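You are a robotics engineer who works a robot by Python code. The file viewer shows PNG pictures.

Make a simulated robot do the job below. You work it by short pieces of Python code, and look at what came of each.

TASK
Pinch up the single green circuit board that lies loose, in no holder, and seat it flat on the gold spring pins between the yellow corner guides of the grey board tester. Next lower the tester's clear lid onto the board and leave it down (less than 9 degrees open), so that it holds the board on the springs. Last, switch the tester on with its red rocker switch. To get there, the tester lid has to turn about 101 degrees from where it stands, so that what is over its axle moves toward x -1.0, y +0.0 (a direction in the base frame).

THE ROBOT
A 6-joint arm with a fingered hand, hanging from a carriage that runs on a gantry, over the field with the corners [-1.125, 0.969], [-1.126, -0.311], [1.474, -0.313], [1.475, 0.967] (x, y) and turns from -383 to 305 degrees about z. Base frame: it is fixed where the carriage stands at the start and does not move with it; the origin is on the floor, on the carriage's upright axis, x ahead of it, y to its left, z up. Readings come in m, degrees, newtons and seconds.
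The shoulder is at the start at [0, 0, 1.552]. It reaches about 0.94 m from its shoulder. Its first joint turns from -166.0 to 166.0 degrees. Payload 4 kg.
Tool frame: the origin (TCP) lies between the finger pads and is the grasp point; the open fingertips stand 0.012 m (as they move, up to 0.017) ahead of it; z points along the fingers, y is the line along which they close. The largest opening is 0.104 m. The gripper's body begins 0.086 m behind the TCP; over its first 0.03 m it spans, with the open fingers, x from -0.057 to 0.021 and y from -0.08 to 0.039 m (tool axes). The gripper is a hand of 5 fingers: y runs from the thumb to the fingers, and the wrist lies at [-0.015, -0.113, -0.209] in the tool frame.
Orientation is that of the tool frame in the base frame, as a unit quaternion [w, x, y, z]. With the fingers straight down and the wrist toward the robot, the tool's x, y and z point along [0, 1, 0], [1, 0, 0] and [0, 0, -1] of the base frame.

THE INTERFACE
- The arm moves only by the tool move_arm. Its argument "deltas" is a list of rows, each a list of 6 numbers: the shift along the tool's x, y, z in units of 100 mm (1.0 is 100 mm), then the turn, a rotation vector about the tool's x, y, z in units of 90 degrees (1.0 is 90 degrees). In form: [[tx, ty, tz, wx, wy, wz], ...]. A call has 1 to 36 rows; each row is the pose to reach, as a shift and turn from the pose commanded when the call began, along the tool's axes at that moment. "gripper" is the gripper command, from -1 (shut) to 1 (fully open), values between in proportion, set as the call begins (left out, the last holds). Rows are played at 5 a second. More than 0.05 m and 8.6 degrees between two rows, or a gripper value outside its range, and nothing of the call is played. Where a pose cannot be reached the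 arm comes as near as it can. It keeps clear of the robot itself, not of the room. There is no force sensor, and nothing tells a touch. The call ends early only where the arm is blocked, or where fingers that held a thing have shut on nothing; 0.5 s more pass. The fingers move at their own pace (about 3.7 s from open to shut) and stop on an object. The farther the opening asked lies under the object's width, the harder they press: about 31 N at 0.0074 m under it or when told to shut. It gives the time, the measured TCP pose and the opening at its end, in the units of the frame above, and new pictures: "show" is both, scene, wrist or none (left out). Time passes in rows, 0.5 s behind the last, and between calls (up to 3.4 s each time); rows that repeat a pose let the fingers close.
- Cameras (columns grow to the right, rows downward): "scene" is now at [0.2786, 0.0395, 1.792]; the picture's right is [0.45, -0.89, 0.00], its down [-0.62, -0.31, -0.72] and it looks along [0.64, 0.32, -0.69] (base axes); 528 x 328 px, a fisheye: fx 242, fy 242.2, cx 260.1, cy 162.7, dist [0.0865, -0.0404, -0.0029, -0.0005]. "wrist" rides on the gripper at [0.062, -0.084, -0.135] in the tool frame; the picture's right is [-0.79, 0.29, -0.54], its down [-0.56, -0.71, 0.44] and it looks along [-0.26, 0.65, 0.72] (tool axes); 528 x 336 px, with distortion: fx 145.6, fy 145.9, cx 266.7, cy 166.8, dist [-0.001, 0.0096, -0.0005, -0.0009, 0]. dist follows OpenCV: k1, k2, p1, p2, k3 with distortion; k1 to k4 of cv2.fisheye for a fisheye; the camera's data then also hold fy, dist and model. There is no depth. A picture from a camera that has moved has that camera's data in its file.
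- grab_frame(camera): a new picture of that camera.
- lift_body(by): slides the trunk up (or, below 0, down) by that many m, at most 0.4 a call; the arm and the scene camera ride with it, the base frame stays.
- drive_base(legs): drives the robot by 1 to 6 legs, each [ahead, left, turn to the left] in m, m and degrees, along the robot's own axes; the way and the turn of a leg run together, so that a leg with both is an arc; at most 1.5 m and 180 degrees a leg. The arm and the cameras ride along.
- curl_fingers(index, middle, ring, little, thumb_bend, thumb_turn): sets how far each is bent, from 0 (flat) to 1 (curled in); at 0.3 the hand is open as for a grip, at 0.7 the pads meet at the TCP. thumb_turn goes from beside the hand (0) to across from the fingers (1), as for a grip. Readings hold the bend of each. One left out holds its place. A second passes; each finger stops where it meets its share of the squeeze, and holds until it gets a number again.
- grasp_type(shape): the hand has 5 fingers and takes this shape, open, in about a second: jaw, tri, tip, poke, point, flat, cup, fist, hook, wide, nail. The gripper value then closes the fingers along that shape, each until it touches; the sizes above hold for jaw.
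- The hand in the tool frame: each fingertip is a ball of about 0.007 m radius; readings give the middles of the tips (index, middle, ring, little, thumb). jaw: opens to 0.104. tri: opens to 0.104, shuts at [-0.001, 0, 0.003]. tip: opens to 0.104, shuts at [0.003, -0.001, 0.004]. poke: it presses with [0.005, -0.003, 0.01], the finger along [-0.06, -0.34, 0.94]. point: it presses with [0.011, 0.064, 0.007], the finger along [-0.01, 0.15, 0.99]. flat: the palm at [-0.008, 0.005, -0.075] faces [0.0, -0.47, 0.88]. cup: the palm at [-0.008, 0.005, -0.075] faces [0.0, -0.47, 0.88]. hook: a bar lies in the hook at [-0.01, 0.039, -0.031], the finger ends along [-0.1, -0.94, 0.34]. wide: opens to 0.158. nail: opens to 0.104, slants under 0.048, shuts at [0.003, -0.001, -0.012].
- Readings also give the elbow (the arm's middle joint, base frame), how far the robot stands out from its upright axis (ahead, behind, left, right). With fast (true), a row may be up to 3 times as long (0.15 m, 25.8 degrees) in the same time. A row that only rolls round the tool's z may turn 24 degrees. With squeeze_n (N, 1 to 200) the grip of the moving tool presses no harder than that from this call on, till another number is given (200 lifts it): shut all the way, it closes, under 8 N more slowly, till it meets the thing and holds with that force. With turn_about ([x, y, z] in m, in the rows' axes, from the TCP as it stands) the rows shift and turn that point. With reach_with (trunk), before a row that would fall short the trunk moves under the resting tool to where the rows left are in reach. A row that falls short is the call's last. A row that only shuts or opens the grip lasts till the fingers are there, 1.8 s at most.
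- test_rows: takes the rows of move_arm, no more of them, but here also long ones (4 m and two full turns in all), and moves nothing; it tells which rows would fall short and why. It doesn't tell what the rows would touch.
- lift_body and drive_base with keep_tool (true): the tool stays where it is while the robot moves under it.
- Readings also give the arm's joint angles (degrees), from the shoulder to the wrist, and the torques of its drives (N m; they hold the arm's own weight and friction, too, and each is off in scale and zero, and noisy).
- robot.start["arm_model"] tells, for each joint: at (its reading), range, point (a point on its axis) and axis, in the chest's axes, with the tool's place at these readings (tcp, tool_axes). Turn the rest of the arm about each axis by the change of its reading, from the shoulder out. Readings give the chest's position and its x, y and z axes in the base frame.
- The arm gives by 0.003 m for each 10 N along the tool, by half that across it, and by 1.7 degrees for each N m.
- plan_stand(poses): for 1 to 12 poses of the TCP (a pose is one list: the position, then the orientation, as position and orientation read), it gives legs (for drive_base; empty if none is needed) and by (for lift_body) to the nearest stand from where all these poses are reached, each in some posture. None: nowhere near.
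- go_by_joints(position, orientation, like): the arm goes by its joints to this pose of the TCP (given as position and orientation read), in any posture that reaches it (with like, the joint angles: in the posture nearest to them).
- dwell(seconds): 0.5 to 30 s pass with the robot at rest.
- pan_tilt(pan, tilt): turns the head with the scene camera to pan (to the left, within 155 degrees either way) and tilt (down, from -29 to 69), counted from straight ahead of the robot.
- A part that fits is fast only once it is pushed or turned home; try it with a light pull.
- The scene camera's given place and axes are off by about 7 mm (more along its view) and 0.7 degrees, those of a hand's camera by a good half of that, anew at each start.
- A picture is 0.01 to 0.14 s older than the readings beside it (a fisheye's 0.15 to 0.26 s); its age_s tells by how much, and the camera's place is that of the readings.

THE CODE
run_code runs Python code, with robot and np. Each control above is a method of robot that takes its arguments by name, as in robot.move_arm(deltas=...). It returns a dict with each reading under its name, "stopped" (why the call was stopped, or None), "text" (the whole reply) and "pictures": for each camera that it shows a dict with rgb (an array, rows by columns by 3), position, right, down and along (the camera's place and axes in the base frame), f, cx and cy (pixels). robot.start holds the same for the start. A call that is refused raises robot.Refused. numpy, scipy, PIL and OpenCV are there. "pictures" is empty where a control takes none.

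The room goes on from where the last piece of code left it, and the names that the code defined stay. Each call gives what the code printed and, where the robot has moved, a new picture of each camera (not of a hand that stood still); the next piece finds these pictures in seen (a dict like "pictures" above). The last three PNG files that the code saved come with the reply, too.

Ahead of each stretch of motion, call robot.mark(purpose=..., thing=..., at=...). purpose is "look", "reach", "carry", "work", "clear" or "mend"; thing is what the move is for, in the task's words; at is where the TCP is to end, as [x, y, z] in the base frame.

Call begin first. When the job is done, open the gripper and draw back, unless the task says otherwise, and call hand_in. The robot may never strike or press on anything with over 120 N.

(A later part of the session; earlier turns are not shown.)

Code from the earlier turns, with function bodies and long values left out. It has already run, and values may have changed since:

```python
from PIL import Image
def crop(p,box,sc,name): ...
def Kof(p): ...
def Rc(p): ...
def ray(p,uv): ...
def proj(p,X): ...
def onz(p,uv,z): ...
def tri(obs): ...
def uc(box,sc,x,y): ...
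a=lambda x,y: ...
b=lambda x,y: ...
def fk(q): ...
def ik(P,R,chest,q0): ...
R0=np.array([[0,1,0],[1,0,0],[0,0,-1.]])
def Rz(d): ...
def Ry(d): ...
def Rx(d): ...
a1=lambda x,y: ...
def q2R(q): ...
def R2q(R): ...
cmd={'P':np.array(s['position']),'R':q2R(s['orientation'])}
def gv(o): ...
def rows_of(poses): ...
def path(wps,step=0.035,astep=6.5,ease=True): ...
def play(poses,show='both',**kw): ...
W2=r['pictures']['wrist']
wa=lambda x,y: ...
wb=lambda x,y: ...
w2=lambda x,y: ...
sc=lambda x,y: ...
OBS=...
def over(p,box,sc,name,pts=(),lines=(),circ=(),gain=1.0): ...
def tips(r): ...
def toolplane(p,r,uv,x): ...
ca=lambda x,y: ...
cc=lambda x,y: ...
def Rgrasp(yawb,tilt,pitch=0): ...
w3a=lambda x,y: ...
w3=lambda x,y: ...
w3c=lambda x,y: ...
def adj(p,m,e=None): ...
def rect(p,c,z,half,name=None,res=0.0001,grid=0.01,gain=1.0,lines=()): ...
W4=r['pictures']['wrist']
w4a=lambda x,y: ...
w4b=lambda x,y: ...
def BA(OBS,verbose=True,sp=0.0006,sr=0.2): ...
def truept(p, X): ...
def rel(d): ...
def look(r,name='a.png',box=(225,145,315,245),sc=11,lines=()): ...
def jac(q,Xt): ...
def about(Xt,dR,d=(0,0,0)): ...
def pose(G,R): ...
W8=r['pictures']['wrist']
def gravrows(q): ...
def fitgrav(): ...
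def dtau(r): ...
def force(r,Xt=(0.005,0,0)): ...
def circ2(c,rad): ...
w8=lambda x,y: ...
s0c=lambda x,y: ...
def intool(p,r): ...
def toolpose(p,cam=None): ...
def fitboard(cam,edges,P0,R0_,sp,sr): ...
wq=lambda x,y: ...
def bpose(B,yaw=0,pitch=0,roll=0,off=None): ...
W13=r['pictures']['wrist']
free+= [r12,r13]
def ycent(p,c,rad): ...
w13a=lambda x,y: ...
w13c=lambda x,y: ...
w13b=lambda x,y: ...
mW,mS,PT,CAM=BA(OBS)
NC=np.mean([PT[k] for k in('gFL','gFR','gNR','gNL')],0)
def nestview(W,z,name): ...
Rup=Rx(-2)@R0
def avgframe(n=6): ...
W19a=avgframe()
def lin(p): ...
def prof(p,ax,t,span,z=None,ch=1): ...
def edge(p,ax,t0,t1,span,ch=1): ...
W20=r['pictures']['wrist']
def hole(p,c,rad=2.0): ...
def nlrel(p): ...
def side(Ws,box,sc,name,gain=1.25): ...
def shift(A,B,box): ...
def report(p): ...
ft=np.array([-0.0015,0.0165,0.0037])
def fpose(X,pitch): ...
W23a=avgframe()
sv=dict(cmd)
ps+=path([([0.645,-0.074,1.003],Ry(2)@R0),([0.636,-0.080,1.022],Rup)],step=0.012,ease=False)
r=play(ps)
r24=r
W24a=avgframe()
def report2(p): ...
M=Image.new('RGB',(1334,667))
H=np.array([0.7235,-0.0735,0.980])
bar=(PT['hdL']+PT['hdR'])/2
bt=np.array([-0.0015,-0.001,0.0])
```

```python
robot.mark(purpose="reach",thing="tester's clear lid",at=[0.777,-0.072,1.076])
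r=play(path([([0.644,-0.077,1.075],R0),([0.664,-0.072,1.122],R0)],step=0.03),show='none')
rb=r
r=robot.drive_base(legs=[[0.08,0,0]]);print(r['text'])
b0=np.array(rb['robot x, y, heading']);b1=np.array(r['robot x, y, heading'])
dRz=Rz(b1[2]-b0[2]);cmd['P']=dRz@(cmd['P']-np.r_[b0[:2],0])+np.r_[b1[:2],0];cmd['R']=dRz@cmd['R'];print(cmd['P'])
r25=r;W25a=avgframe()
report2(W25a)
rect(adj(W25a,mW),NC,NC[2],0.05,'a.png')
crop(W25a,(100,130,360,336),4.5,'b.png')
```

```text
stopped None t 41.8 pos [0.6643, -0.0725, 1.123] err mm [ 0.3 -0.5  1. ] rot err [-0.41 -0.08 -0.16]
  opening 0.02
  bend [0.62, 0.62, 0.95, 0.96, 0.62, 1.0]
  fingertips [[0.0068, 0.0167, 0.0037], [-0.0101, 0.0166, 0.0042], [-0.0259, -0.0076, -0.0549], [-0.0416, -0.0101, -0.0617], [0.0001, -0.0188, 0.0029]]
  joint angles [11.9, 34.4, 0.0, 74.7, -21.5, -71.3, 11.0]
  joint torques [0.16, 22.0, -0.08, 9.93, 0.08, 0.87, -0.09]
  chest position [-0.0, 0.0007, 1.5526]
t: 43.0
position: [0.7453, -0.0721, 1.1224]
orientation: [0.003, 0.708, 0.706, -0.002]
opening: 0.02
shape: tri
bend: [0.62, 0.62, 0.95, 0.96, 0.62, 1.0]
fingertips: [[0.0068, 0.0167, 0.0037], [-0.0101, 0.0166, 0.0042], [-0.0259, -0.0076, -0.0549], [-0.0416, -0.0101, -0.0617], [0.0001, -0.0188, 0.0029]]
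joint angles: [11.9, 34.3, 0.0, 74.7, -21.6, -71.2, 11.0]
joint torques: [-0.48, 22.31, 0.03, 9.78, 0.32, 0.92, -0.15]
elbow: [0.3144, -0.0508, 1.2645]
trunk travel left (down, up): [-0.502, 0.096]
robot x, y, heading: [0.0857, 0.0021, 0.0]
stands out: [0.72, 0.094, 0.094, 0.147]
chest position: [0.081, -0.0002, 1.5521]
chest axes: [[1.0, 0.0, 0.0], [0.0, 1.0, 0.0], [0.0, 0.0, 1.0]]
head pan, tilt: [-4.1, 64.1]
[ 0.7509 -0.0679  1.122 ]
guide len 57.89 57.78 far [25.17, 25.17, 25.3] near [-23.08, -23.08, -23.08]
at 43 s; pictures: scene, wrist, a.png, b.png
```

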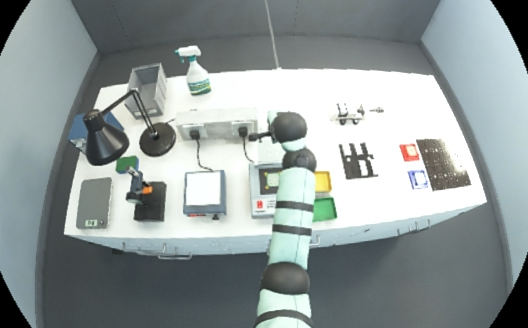

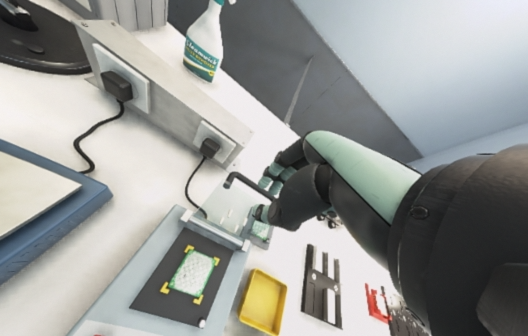

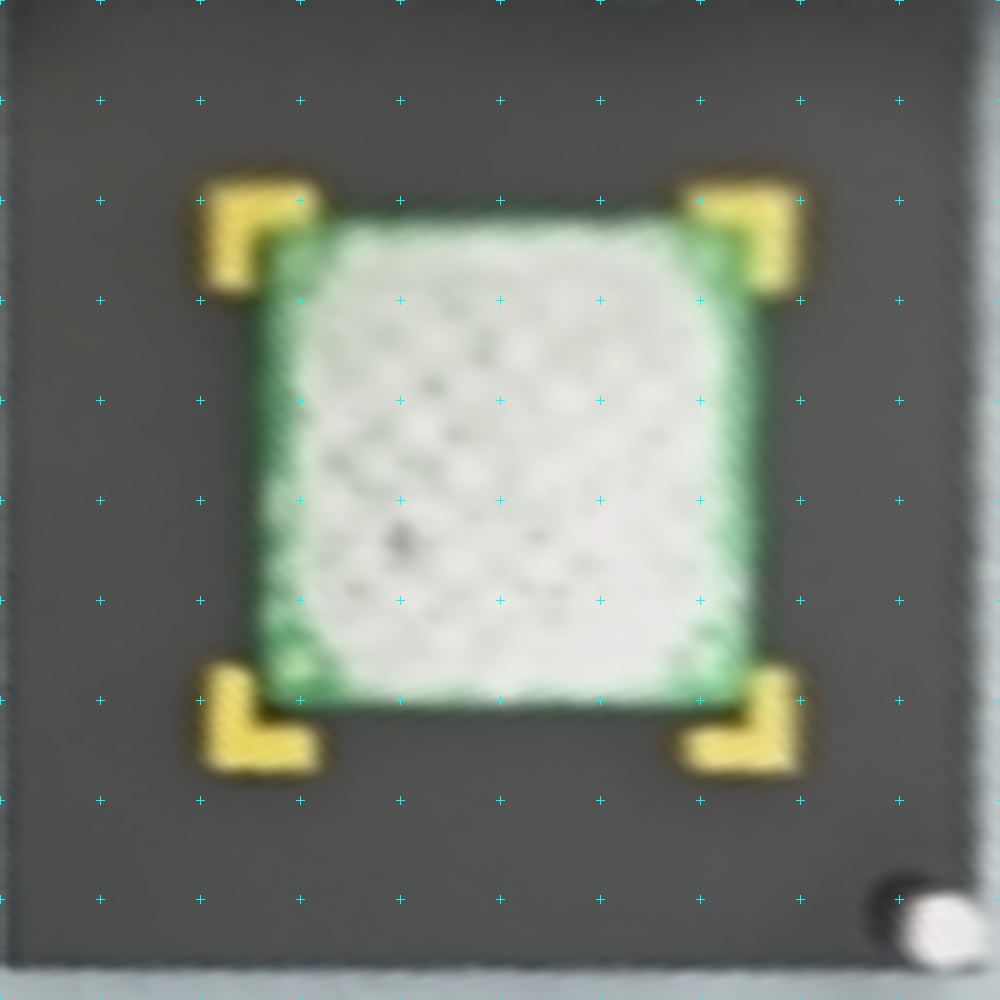

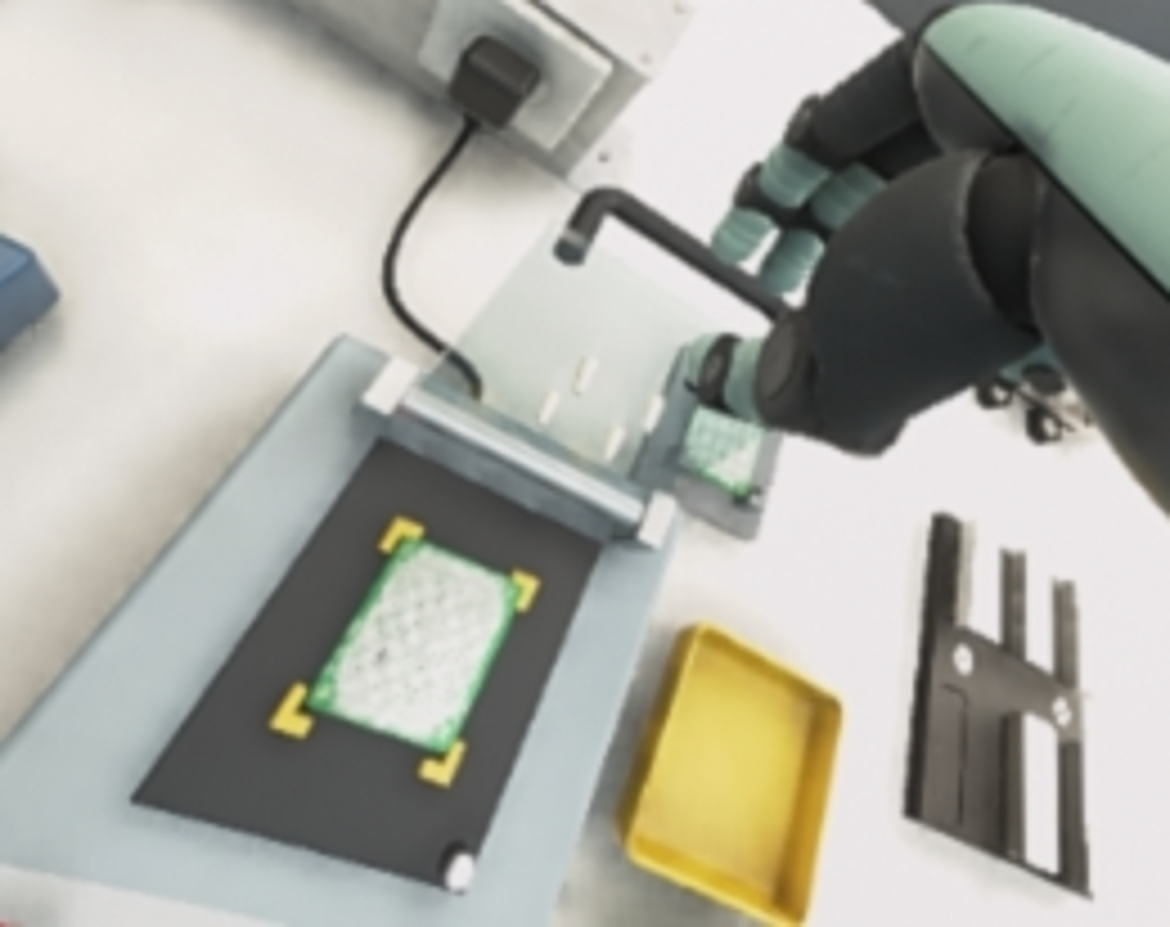

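```python
cmd['P']=np.array([0.664,-0.072,1.122])+np.array([0.081,0,0]);cmd['R']=R0.copy()
crop(W25a,(170,160,290,265),10,'a.png')
crop(W20,(225,50,385,170),7,'b.png')
crop(W24a,(215,70,345,185),9,'c.png')
```

```text
at 43 s; pictures: a.png, b.png, c.png
```

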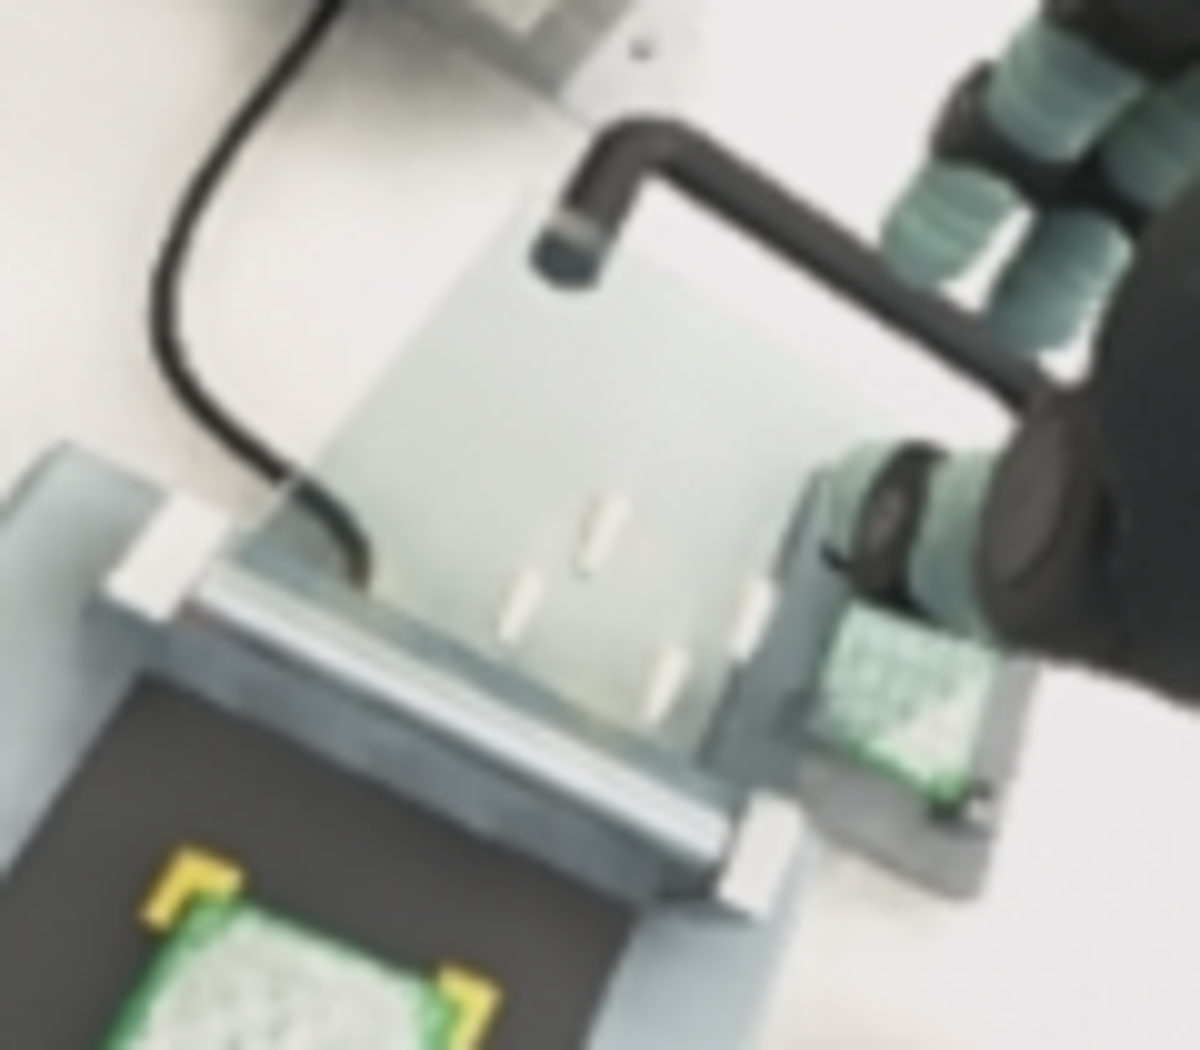

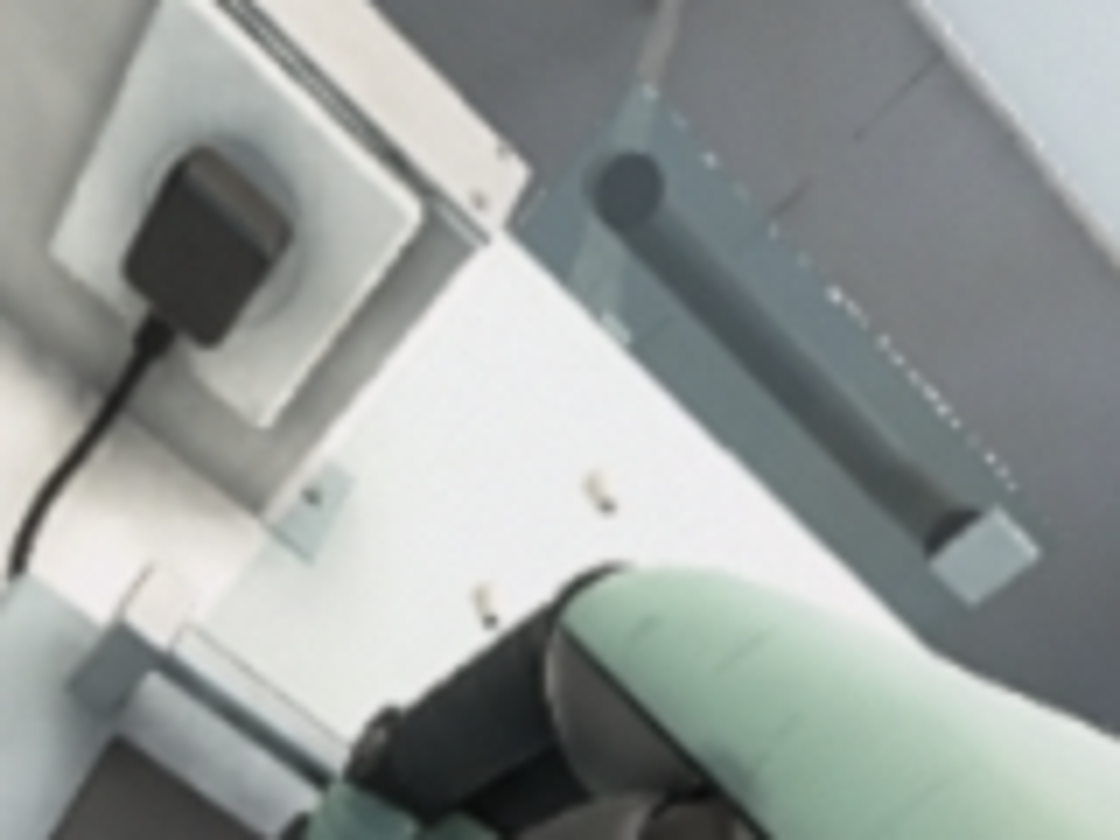

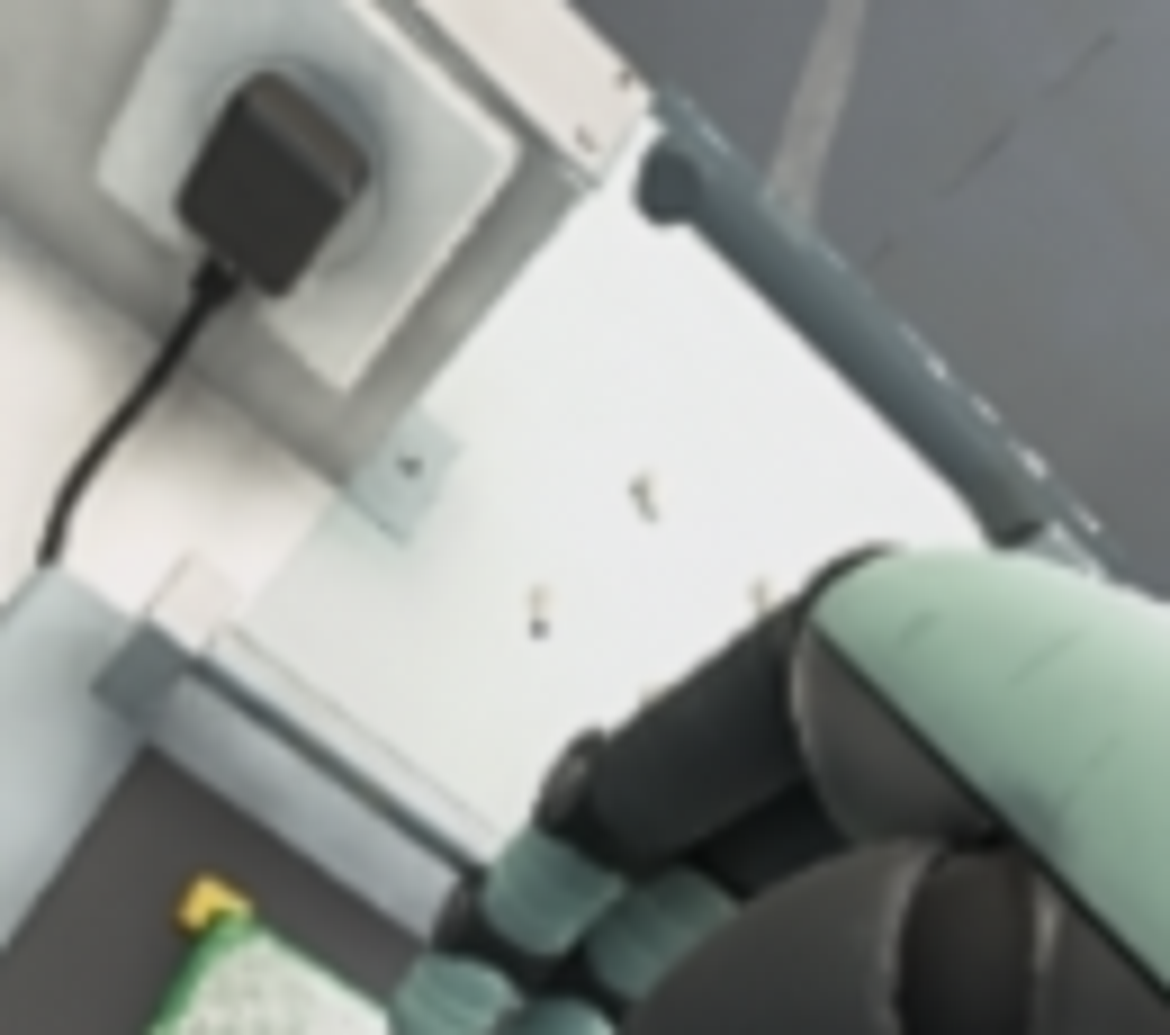

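```python
w25=lambda x,y:uc((170,160),10,x,y); w25b=lambda x,y:uc((100,130),4.5,x,y); w20=lambda x,y:uc((225,50),7,x,y); w24=lambda x,y:uc((215,70),9,x,y)
def rpx(W,x,y): return proj(adj(W,mW),[NC[0]+0.05-x*1e-4,NC[1]+0.05-y*1e-4,NC[2]])
for k,u in dict(gFL=(252,227),gFR=(753,227),gNR=(753,728),gNL=(252,728)).items(): OBS[k].append((W25a,rpx(W25a,*u)))
for k,u in dict(postL=(566,260),hdL=(645,143),stLL=(519,605),stUL=(603,535),stUR=(752,618),stLR=(664,685),hingeL=(170,556),hingeR=(762,855),pFL=(148,674)).items(): OBS[k].append((W25a,w25(*u)))
OBS['pNL'].append((W25a,w25b(133,800)));OBS['sock2a'].append((W25a,w25b(418,60)));OBS['sock2b'].append((W25a,w25b(548,152)))
for k,u in dict(postL=(629,190),stLL=(485,603),stUL=(600,491),hingeL=(158,606),pFL=(116,736),sock2a=(50,252),sock2b=(262,430),lidTL=(648,80)).items(): OBS[k].append((W20,w20(*u)))
for k,u in dict(postL=(668,187),stLL=(539,611),stUL=(645,496),hingeL=(192,604),pFL=(150,744),sock2a=(96,181),sock2b=(342,391)).items(): OBS[k].append((W24a,w24(*u)))
OBS['screw']=[(W25a,w25(640,48)),(W20,w20(311,496)),(W24a,w24(409,464)),(W2,wb(651,188)),(W13,w13b(306,424))]
mW,mS,PT,CAM=BA(OBS)
def line_xz(obs):  # a line along y, seen at these pixels
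    A=[];b_=[]
    for W,uv in obs:
        c=CAM[id(W)];d=ray(c,uv);n=np.array([-d[2],d[0]]);n/=np.linalg.norm(n);A.append(n);b_.append(n@c['position'][[0,2]])
    x=np.linalg.lstsq(np.array(A),np.array(b_),rcond=None)[0];return x,np.round((np.array(A)@x-b_)*1000,1)
print('rod',line_xz([(W25a,w25(300,640)),(W25a,w25(650,810)),(W8,w8(400,668)),(W8,w8(490,770)),(W20,w20(260,705)),(W24a,w24(350,755)),(W2,wb(700,400))]))
print('bar',line_xz([(W25a,w25(780,218)),(W25a,w25(950,333)),(W8,w8(815,300)),(W4,w4a(870,550)),(W20,w20(770,362))]))
print('bar dia',np.linalg.norm(np.diff(onz(CAM[id(W25a)],[w25(795,196),w25(766,240)],1.0755),axis=0)))
P,R=toolpose(W25a,CAM[id(W25a)]);print(P,r25['position'],cmd['P'])
```

```text
wrist [ 0.641  -0.3851 -5.0429] [-0.0467  0.2412 -0.2185] scene [ 0.1646 -0.4017 -1.2148] [-0.3782  0.0186 -0.1702]
bFL [0.5551 0.0789 0.8995] [1.1 1.2 1.6] [0.3, 0.5, 0.1, 0.2]
bFR [0.5591 0.0302 0.9003] [1.1 1.2 1.5] [0.1, 0.4, 0.0, 0.1, 0.3]
bNR [0.5103 0.0259 0.8995] [1.1 1.2 1.5] [0.3, 0.3, 0.1, 0.4]
bNL [0.5067 0.0745 0.8995] [1.1 1.2 1.5] [0.1, 0.6, 0.1, 0.2]
gFL [ 0.682  -0.0472  0.97  ] [1.2 1.1 1.6] [0.3, 0.1, 0.3, 0.4, 0.3, 0.4, 1.5]
gFR [ 0.679  -0.0973  0.9714] [1.7 1.2 1.8] [0.4, 0.6, 0.5, 0.6, 1.7, 59.5]
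gNR [ 0.6314 -0.0971  0.9705] [1.2 1.1 1.6] [0.3, 0.4, 0.3, 0.4, 1.4]
gNL [ 0.6381 -0.0484  0.9645] [3.  1.2 2.9] [0.1, 0.9, 1.0, 3.8, 2.7, 51.4]
btn [ 0.5707 -0.1261  0.9675] [1.1 1.1 1.6] [0.2, 0.3, 0.1, 0.3, 0.0]
rock [ 0.572  -0.0185  0.9689] [2.2 1.1 3.3] [0.0, 0.2, 0.2]
pNL [ 0.6087 -0.0238  0.9631] [1.1 1.1 1.7] [0.1, 0.4, 0.1, 0.1, 0.0]
pFL [ 0.7077 -0.0239  0.9647] [1.3 1.1 1.8] [0.2, 0.7, 0.1, 0.2, 0.2, 0.4, 0.1]
hpFR [0.6993 0.1172 0.9725] [1.4 1.2 1.6] [1.4, 0.2, 0.1, 0.5]
hpNR [0.5823 0.117  0.9712] [1.1 1.2 1.5] [0.3, 0.4, 0.3, 0.1]
hingeL [ 0.7202 -0.0152  0.9885] [1.3 1.1 1.7] [0.3, 1.2, 0.2, 0.3, 0.3, 0.1]
postL [ 0.7509 -0.0339  1.084 ] [1.2 1.1 1.6] [0.1, 0.4, 0.7, 0.1, 0.3, 0.6, 0.3, 0.3, 0.0, 0.1]
postR [ 0.749  -0.1137  1.0836] [1.5 1.3 1.7] [0.1, 0.9, 0.6, 0.3, 0.2, 0.3, 0.6]
lidTL [ 0.7508 -0.0252  1.0944] [1.5 1.1 1.6] [0.1, 0.2, 0.2, 0.3, 0.3, 0.6]
lidTR [ 0.7441 -0.1222  1.0935] [1.8 1.4 1.7] [0.2, 0.2, 0.2]
sock1 [0.8754 0.1743 0.9363] [3.2 1.6 2.2] [0.1, 0.1]
sock2a [0.8782 0.0679 0.9335] [2.  1.4 2. ] [0.5, 0.6, 0.3, 0.2, 0.4, 0.2, 0.3]
sock2b [ 0.8755 -0.0142  0.934 ] [2.  1.3 1.9] [0.5, 0.5, 0.2, 0.4, 0.2, 0.4, 0.4, 0.3]
sock2c [0.8801 0.0677 1.016 ] [2.2 1.3 1.8] [0.5, 0.1, 0.1, 0.0, 0.1]
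stLL [ 0.7259 -0.0603  1.0307] [1.2 1.1 1.6] [0.4, 0.1, 0.5, 0.3, 0.3, 0.4, 0.4, 0.1]
stUL [ 0.7326 -0.0604  1.0559] [1.2 1.1 1.6] [0.1, 0.2, 0.3, 0.4, 0.3, 0.7, 0.3, 0.4]
stUR [ 0.7323 -0.0868  1.0559] [1.2 1.1 1.6] [0.3, 0.2, 0.5, 0.4, 0.3, 0.3]
stLR [ 0.7259 -0.0867  1.0313] [1.2 1.1 1.6] [0.1, 0.2, 0.1, 0.3, 0.2]
hdL [ 0.7769 -0.0368  1.0763] [1.3 1.2 1.7] [0.4, 0.6, 0.4, 0.3, 0.5, 0.8]
hdR [ 0.7774 -0.1123  1.0751] [1.6 1.4 1.7] [0.3, 0.3, 0.2, 0.1, 0.4]
hingeR [ 0.7196 -0.1308  0.988 ] [1.3 1.3 1.8] [0.5, 2.9, 0.5]
O [ 0.5652 -0.0185  0.9672] [1.1 1.1 1.8] [0.0, 0.0]
I [ 0.58   -0.0186  0.9702] [1.1 1.1 1.8] [0.0, 0.0]
screw [ 0.9163 -0.0453  0.9011] [3.1 1.5 2.8] [0.2, 0.1, 0.2, 0.2, 0.2]
[[-0.08 -0.52  0.21  0.05 -0.06 -0.08]
 [-0.03 -0.05 -0.01 -0.12  0.03 -0.01]
 [-0.05  0.08  0.49 -0.08 -0.03  0.03]
 [ 0.5   0.22 -0.39 -0.09  0.04  0.15]
 [-0.01 -0.02 -0.07 -0.06 -0.05 -0.06]
 [ 0.06  0.03  0.01  0.07 -0.03  0.  ]
 [-0.15  0.01  0.01 -0.05 -0.05  0.09]
 [ 0.02  0.33  0.19  0.15  0.07 -0.1 ]
 [-0.32  0.2  -0.42 -0.05  0.12 -0.04]
 [ 0.31  0.15 -0.34 -0.   -0.01  0.09]
 [-0.19 -0.54  0.31  0.03  0.01 -0.08]]
rod (array([0.7185, 0.984 ]), array([-0. , -0.8, -1. , -0.9, -0.6,  0.4,  2.5]))
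bar (array([0.7801, 1.0751]), array([-0.4,  0.2, -0.1, -0.3,  0.5]))
bar dia 0.009578014607646183
[ 0.7462 -0.0749  1.123 ] [0.7453, -0.0721, 1.1224] [ 0.745 -0.072  1.122]
at 43 s; pictures: none, as the robot has not moved
```

```python
for k,c in dict(gFL=w25(192,884),gFR=w25(473,998),gNR=w25b(443,767),gNL=w25b(292,716)).items(): OBS[k][-1]=(W25a,c)
OBS['hingeR']=[OBS['hingeR'][0],OBS['hingeR'][2]]
mW,mS,PT,CAM=BA(OBS,verbose=False)
for k in('gFL','gFR','gNR','gNL','hingeL','hingeR','postL','hdL','hdR','lidTL','stLL','stUL','O','I'): print(k,PT[k])
print('rod',line_xz([(W25a,w25(300,640)),(W25a,w25(650,810)),(W8,w8(400,668)),(W8,w8(490,770)),(W20,w20(260,705)),(W24a,w24(350,755))]))
print('bar',line_xz([(W25a,w25(780,218)),(W25a,w25(950,333)),(W8,w8(815,300)),(W4,w4a(870,550)),(W20,w20(770,362))]))
print('lid top back edge',line_xz([(W25a,w25(570,208)),(W25a,w25(850,395)),(W8,w8(1020,255)),(W20,w20(836,294)),(W24a,w24(938,366))]))
P,R=toolpose(W25a,CAM[id(W25a)]);print(P,r25['position'],cmd['P'])
print('thumb',[toolplane(adj(W25a,mW),r25,w25(*u),x) for u,x in(((830,555),0.004),((885,520),0.009),((1035,510),0.010))])
```

```text
gFL [ 0.6836 -0.0479  0.9691]
gFR [ 0.684  -0.0985  0.9689]
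gNR [ 0.6327 -0.0978  0.9696]
gNL [ 0.6329 -0.0478  0.9693]
hingeL [ 0.7202 -0.0153  0.9886]
hingeR [ 0.7207 -0.1332  0.9839]
postL [ 0.7509 -0.034   1.0839]
hdL [ 0.7769 -0.0369  1.0763]
hdR [ 0.7778 -0.1126  1.0751]
lidTL [ 0.7508 -0.0253  1.0943]
stLL [ 0.7259 -0.0603  1.0307]
stUL [ 0.7325 -0.0605  1.0559]
O [ 0.5655 -0.0187  0.9671]
I [ 0.5802 -0.0188  0.9702]
rod (array([0.7184, 0.9847]), array([ 0.1, -0.5, -0.3, -0.1, -0.2,  0.8]))
bar (array([0.7798, 1.0751]), array([-0.4,  0.2, -0.1, -0.3,  0.5]))
lid top back edge (array([0.7511, 1.0941]), array([-1. ,  0.4, -1. ,  0.3,  1.1]))
[ 0.7462 -0.0751  1.1225] [0.7453, -0.0721, 1.1224] [ 0.745 -0.072  1.122]
thumb [array([ 0.004 , -0.0258, -0.0001]), array([ 0.009 , -0.0297, -0.0221]), array([ 0.01  , -0.0361, -0.0501])]
at 43 s; pictures: none, as the robot has not moved
```

```python
free.append(r25);gp=fitgrav()
H=np.array([0.7193,-0.074,0.9825]);bar=np.array([0.7798,-0.074,1.0751])
OFF=np.array([0.001,-0.002,0.0003]);bt=np.array([-0.001,-0.001,0.0])
def lpose(X,pitch): R=Ry(pitch)@R0;return (np.array(X)-R@bt-OFF,R)
p0=15;Rl=Ry(p0)@R0
ps=path([lpose(bar+Rl@[0,0.002,-0.028],p0),lpose(bar+Rl@[0,0.002,0],p0)],step=0.011,astep=3.5)
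for P,R in ps: print(P+R@[0,-0.025,0.013],P+R@[0,0.021,0.014])
print(robot.test_rows(deltas=rows_of(ps))['text'])
print(ik(*ps[-1],np.array(r25['chest position']),r25['joint angles']))
```

```text
[ 0.7284 -0.0718  1.109 ] [ 0.7743 -0.0718  1.1066]
[ 0.7388 -0.0716  1.108 ] [ 0.7846 -0.0716  1.1037]
[ 0.749  -0.0713  1.1056] [ 0.7945 -0.0713  1.099 ]
[ 0.7569 -0.0711  1.1019] [ 0.802  -0.0711  1.0928]
[ 0.7611 -0.071   1.0973] [ 0.8056 -0.071   1.0856]
[ 0.7613 -0.071   1.0913] [ 0.8055 -0.071   1.0784]
[ 0.7601 -0.071   1.0827] [ 0.8042 -0.071   1.0698]
[ 0.7574 -0.071   1.0743] [ 0.8015 -0.071   1.0615]
[ 0.7542 -0.071   1.0679] [ 0.7984 -0.071   1.0551]
every row is in reach
fingertips at the last pose, as now bent (base frame): [[0.797, -0.066, 1.066], [0.797, -0.083, 1.066], [0.789, -0.099, 1.13], [0.788, -0.115, 1.137], [0.764, -0.073, 1.076]]
(array([  8.3956,  55.8377,   0.    ,  28.9686,  -6.8847, -62.8541,  -1.6636]), np.float64(5.225026444918518e-13))
at 43 s; pictures: scene, wrist
```

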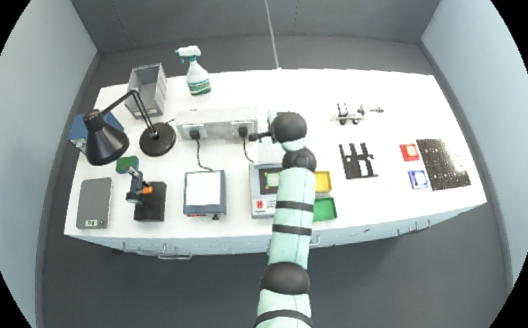

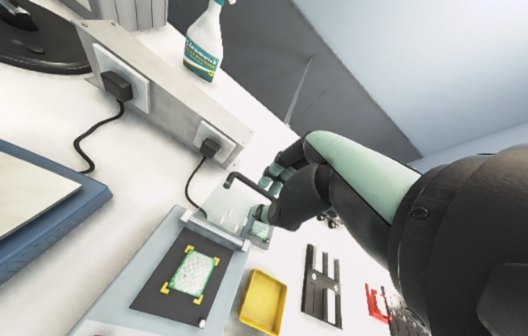

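```python
r=play(ps)
r26=r;W26=r['pictures']['wrist'];print(force(r),dtau(r))
T=tips(r)
over(adj(W26,mW),(190,140,340,280),7,'a.png',circ=[(T[i],.007) for i in (0,1,4)],lines=[[bar+[0,.04,0],bar-[0,.04,0]],[[0.751,-0.025,1.094],[0.751,-0.122,1.094]]],gain=1.1)
```

```text
stopped None t 45.2 pos [0.7817, -0.0746, 1.0729] err mm [ 0.  -3.6 -1.1] rot err [-0.17 -0.22 -0.06]
  opening 0.0199
  bend [0.62, 0.62, 0.95, 0.96, 0.62, 1.0]
  fingertips [[0.0068, 0.0167, 0.0037], [-0.0101, 0.0166, 0.0042], [-0.0259, -0.0076, -0.0549], [-0.0416, -0.0101, -0.0617], [0.0001, -0.0188, 0.0029]]
  joint angles [8.6, 55.8, 0.0, 29.0, -6.5, -62.6, -2.2]
  joint torques [-0.1, 26.4, -0.19, 9.7, 0.05, 0.49, -0.11]
  chest position [0.0814, -0.0002, 1.5521]
(array([0.7, 0.3, 0.2]), 2.7) [ 0.1338 -0.7537 -0.1912  0.0766  0.1132 -0.2063  0.0201]
at 45 s; pictures: scene, wrist, a.png
```

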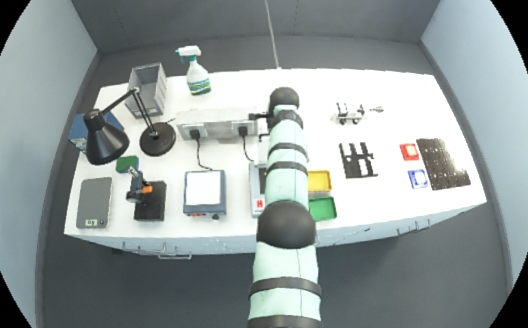

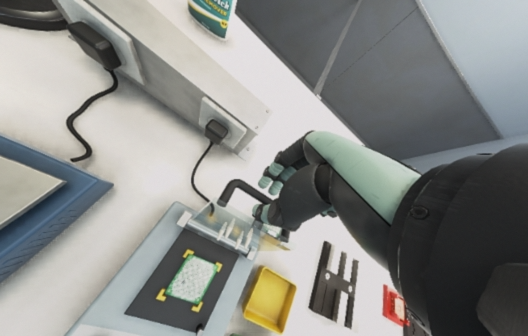

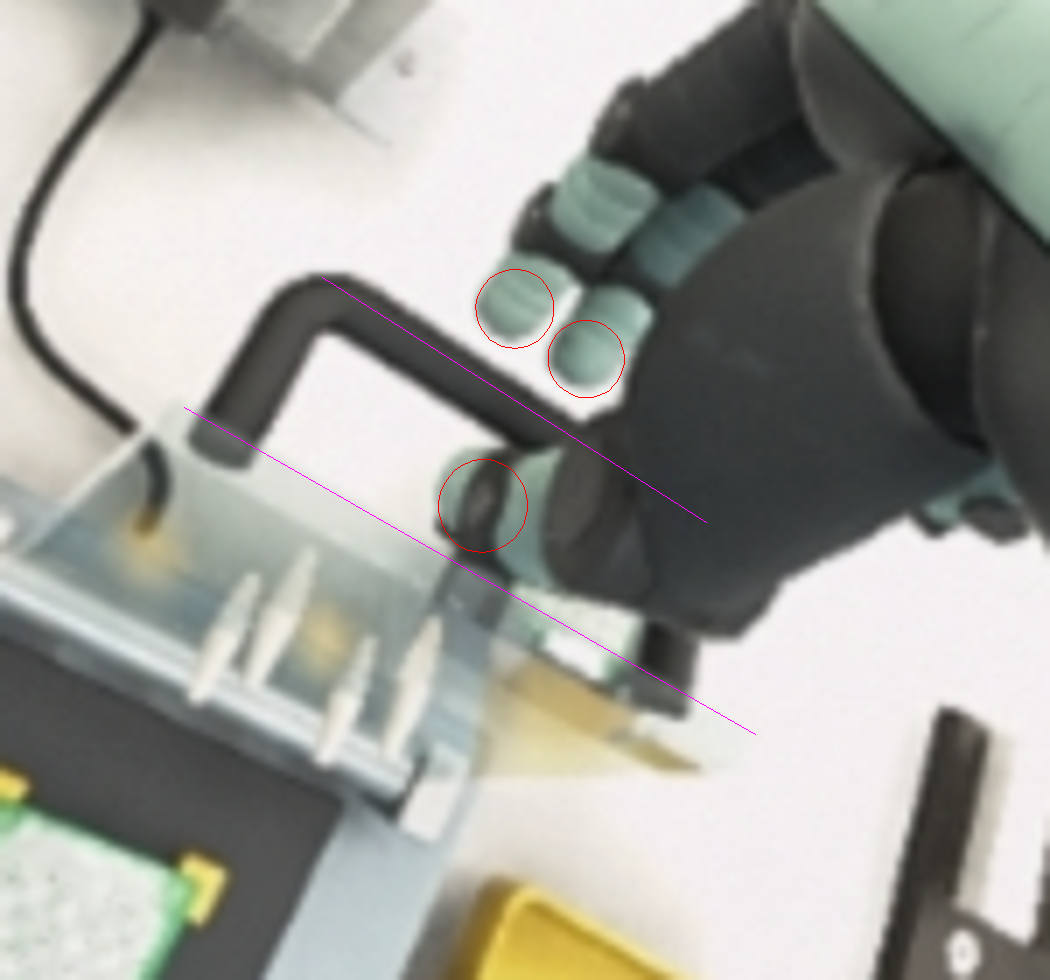

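```python
free.append(r26);gp=fitgrav()
W26a=avgframe();report2(W26a);c=adj(W26a,mW)['position'];print('slopes',(NC[0]+.024-c[0])/(c[2]-NC[2]),(NC[0]-.024-c[0])/(c[2]-NC[2]))
bar=np.array([0.7790,-0.074,1.0753])
r=play([lpose(bar,p0)]*3,gripper=-1,squeeze_n=8,show='none');print(force(r))
if 0.004<r['opening']<0.016:
    robot.mark(purpose="work",thing="tester's clear lid",at=[0.614,-0.072,1.017])
    def arc(a_): return lpose(H+Ry(-a_)@(bar-H),p0-a_*45/105)
    angs=[1.5,5,10,16,22,28,34,40,46,52,58,64,70,75,79,81]
    ps=[arc(a_) for a_ in angs]
    print(robot.test_rows(deltas=rows_of(ps+[arc(105)]))['text'])
    r=play(ps)
    r27=r;W27=r['pictures']['wrist'];print(force(r),dtau(r))
    def lidlines(a_):
        f=lambda X:H+(np.array(X)-H)@Ry(-a_).T
        return [f([bar+[0,.04,0],bar-[0,.04,0]]),f([[0.7215,-0.025,0.982],[0.751,-0.025,1.094],[0.751,-0.122,1.094],[0.7215,-0.122,0.982]])]
    T=tips(r)
    over(adj(W27,mW),(170,100,360,290),5.5,'a.png',circ=[(T[i],.007) for i in (0,1,4)],lines=lidlines(81),gain=1.1)
```

```text
guide len 57.35 57.31 far [24.46, 24.71, 24.71] near [-21.79, -21.79, -21.79]
slopes -0.2057082362068552 -0.39112611463805913
stopped None t 46.3 pos [0.7783, -0.0734, 1.0743] err mm [-0.7 -2.4 -0.4] rot err [-0.18 -0.21 -0.14]
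  opening 0.001
  bend [0.7, 0.7, 0.95, 0.96, 0.67, 1.0]
  fingertips [[0.006, 0.0053, 0.0041], [-0.0101, 0.0049, 0.0044], [-0.0259, -0.0076, -0.0549], [-0.0416, -0.0101, -0.0617], [0.0001, -0.0149, 0.0037]]
  joint angles [8.6, 54.3, 0.0, 32.3, -6.9, -64.3, -1.7]
  joint torques [-0.22, 27.46, 0.12, 9.44, 0.06, 0.53, -0.15]
  chest position [0.0814, -0.0002, 1.5521]
(array([ 0.2,  0.2, -0.9]), 2.9)
at 46 s; pictures: scene, wrist
```

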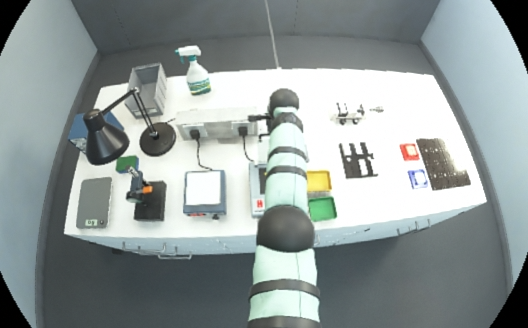

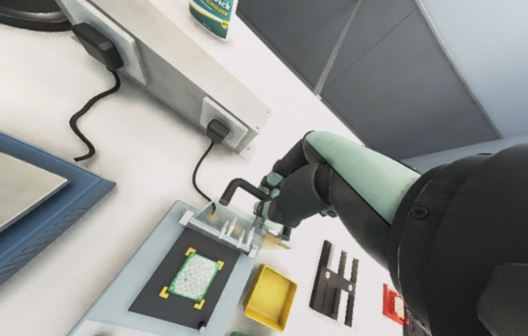

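```python
r26b=r;W26b=avgframe();T=tips(r)
over(adj(W26b,mW),(210,150,320,260),9,'a.png',circ=[(T[i],.007) for i in (0,1,4)],lines=[[bar+[0,.04,0],bar-[0,.04,0]]],gain=1.2)
rect(adj(W26a,mW),NC,NC[2],0.05,'b.png')
def report3(p):
    ox=edge(p,0,-34,-22,(22,25),0);fx=edge(p,0,36,25,(22,25),0);ox2=edge(p,0,-34,-22,(-27,-23),0);fx2=edge(p,0,36,25,(-27,-23),0);c=(ox+fx+ox2+fx2)/4
    print('c',c,'guide len',fx-ox,fx2-ox2,'far',[round(edge(p,0,c+29,c+21,sp)-c,2) for sp in((6,12),(-4,4),(-14,-6))],'near',[round(edge(p,0,c-28,c-20,sp)-c,2) for sp in((6,12),(-4,4),(-14,-6))])
for p in (W19a,W25a,W26a,W26b): report3(p)
```

```text
c -0.6325000000000003 guide len 57.370000000000005 57.8 far [25.9, 26.2, 26.4] near [-22.5, -22.6, -22.3]
c 2.2300000000000004 guide len 57.97 57.85 far [25.1, 25.1, 25.2] near [-22.2, -22.2, -22.2]
c 0.8449999999999998 guide len 57.379999999999995 57.4 far [24.39, 24.7, 24.7] near [-21.7, -21.7, -21.39]
c -0.23999999999999932 guide len 57.900000000000006 57.64 far [24.9, 24.8, 25.0] near [-21.8, -21.9, -21.7]
at 46 s; pictures: a.png, b.png
```

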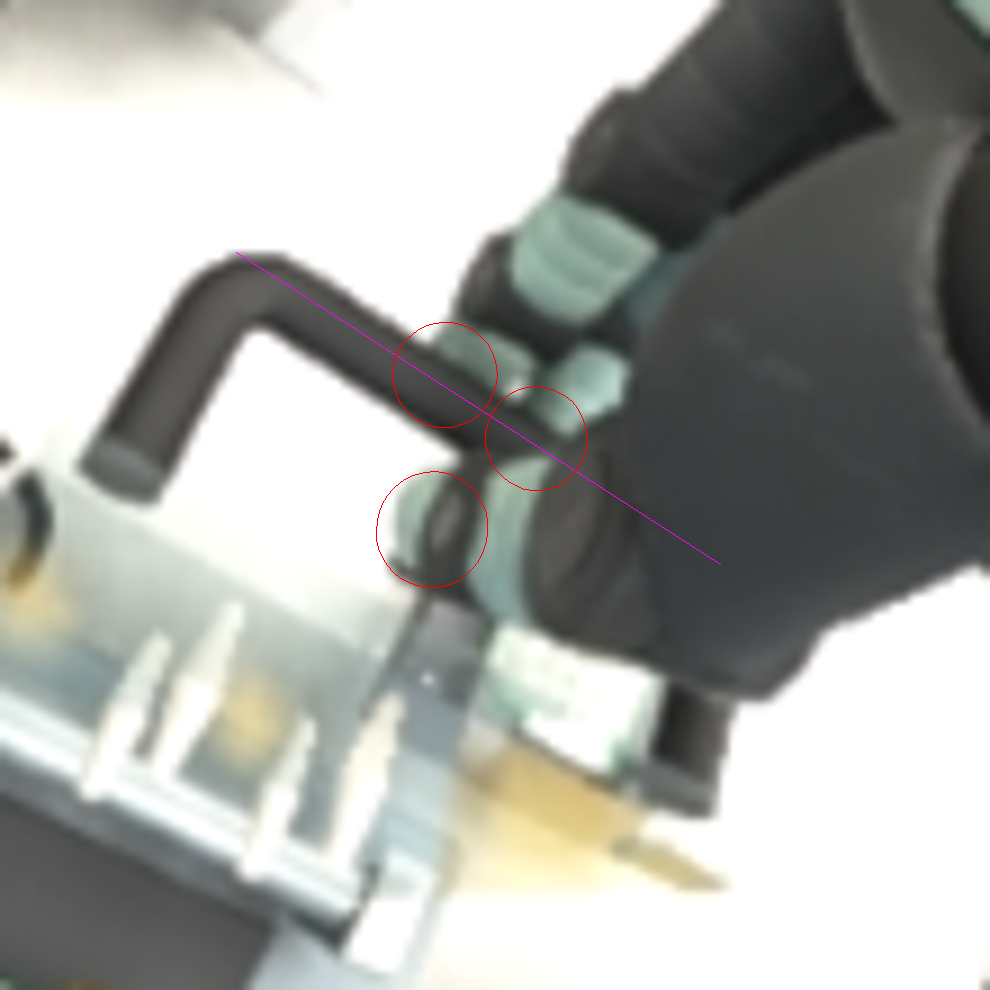

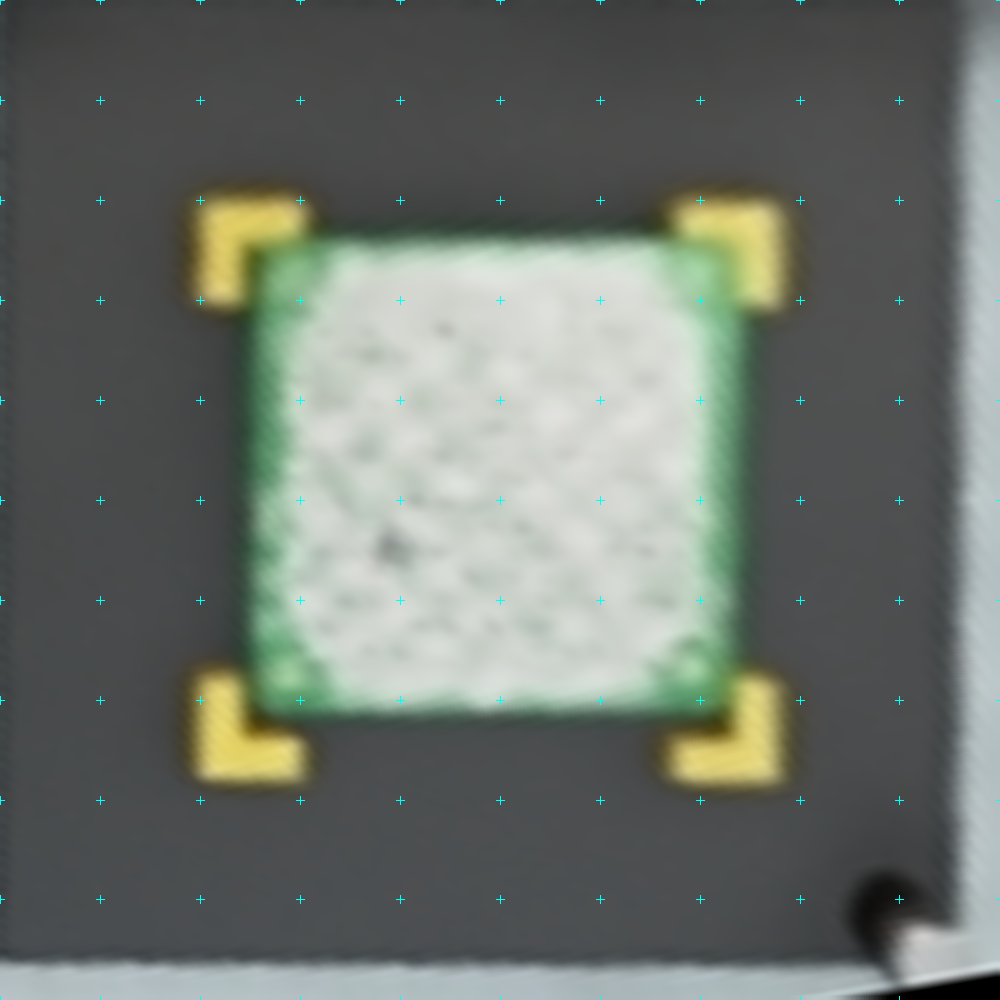

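```python
robot.mark(purpose="mend",thing="green circuit board",at=[0.642,-0.071,0.979])
bar=np.array([0.7785,-0.074,1.0755])
ps=[lpose(bar+Rl@[0,0.001,0],p0),lpose(bar+Rl@[0,0.002,0],p0),lpose(bar+Rl@[0,0.002,0],p0),lpose(bar+Rl@[0,0.002,-0.002],p0)]
sv=dict(cmd);cmd['P'],cmd['R']=ps[-1]
ps+=path([lpose(bar+Rl@[0,0.003,-0.030],p0),([0.745,-0.071,1.123],Ry(6)@R0),([0.68,-0.070,1.122],R0)],step=0.016,astep=4)
cmd.update(sv)
for P,R in ps: print(P+R@[0,-0.025,0.013],P+R@[0,0.021,0.014])
r=play(ps,gripper=gv(0.020),show='wrist');print(force(r))
r28=r;W28=r['pictures']['wrist']
over(adj(W28,mW),(170,100,360,290),5.5,'a.png',lines=[[[0.7798,-0.034,1.0751],[0.7798,-0.114,1.0751]],[[0.751,-0.025,1.094],[0.751,-0.122,1.094]]],pts=[PT[k] for k in('stLL','stUL','stUR','stLR','gFL','gFR','gNL','gNR','postL')],gain=1.1)
```

```text
[ 0.7519 -0.071   1.0686] [ 0.7961 -0.071   1.0557]
[ 0.7529 -0.071   1.0683] [ 0.7971 -0.071   1.0555]
[ 0.7529 -0.071   1.0683] [ 0.7971 -0.071   1.0555]
[ 0.7534 -0.071   1.0703] [ 0.7976 -0.071   1.0574]
[ 0.7577 -0.071   1.0785] [ 0.8019 -0.071   1.0657]
[ 0.7607 -0.071   1.0885] [ 0.8049 -0.071   1.0757]
[ 0.7616 -0.071   1.0974] [ 0.8058 -0.071   1.0846]
[ 0.7558 -0.071   1.104 ] [ 0.8005 -0.071   1.0931]
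[ 0.7415 -0.071   1.1098] [ 0.7867 -0.071   1.101 ]
[ 0.7245 -0.071   1.1128] [ 0.77   -0.071   1.1061]
[ 0.7104 -0.071   1.1123] [ 0.7561 -0.071   1.1072]
[ 0.6968 -0.0708  1.1117] [ 0.7426 -0.0708  1.1076]
[ 0.6839 -0.0706  1.111 ] [ 0.7298 -0.0706  1.1079]
[ 0.6723 -0.0704  1.1103] [ 0.7183 -0.0704  1.108 ]
[ 0.6625 -0.0702  1.1096] [ 0.7084 -0.0702  1.1081]
[ 0.655 -0.07   1.109] [ 0.701 -0.07   1.108]
stopped None t 50.9 pos [0.6808, -0.0721, 1.1217] err mm [ 0.8 -2.1 -0.3] rot err [-0.41  0.08 -0.32]
  opening 0.0185
  bend [0.62, 0.62, 0.95, 0.96, 0.63, 1.0]
  fingertips [[0.0071, 0.017, 0.0042], [-0.0101, 0.0167, 0.0041], [-0.0259, -0.0076, -0.0549], [-0.0416, -0.0101, -0.0617], [-0.0004, -0.0178, 0.0029]]
  joint angles [15.8, 26.3, 0.0, 89.6, -41.8, -76.6, 28.2]
  joint torques [0.13, 19.87, -0.12, 8.89, 0.44, 0.76, -0.07]
  chest position [0.0814, -0.0002, 1.5521]
(array([ 0.3,  0.2, -0.4]), 4.0)
at 51 s; pictures: scene, wrist, a.png
```

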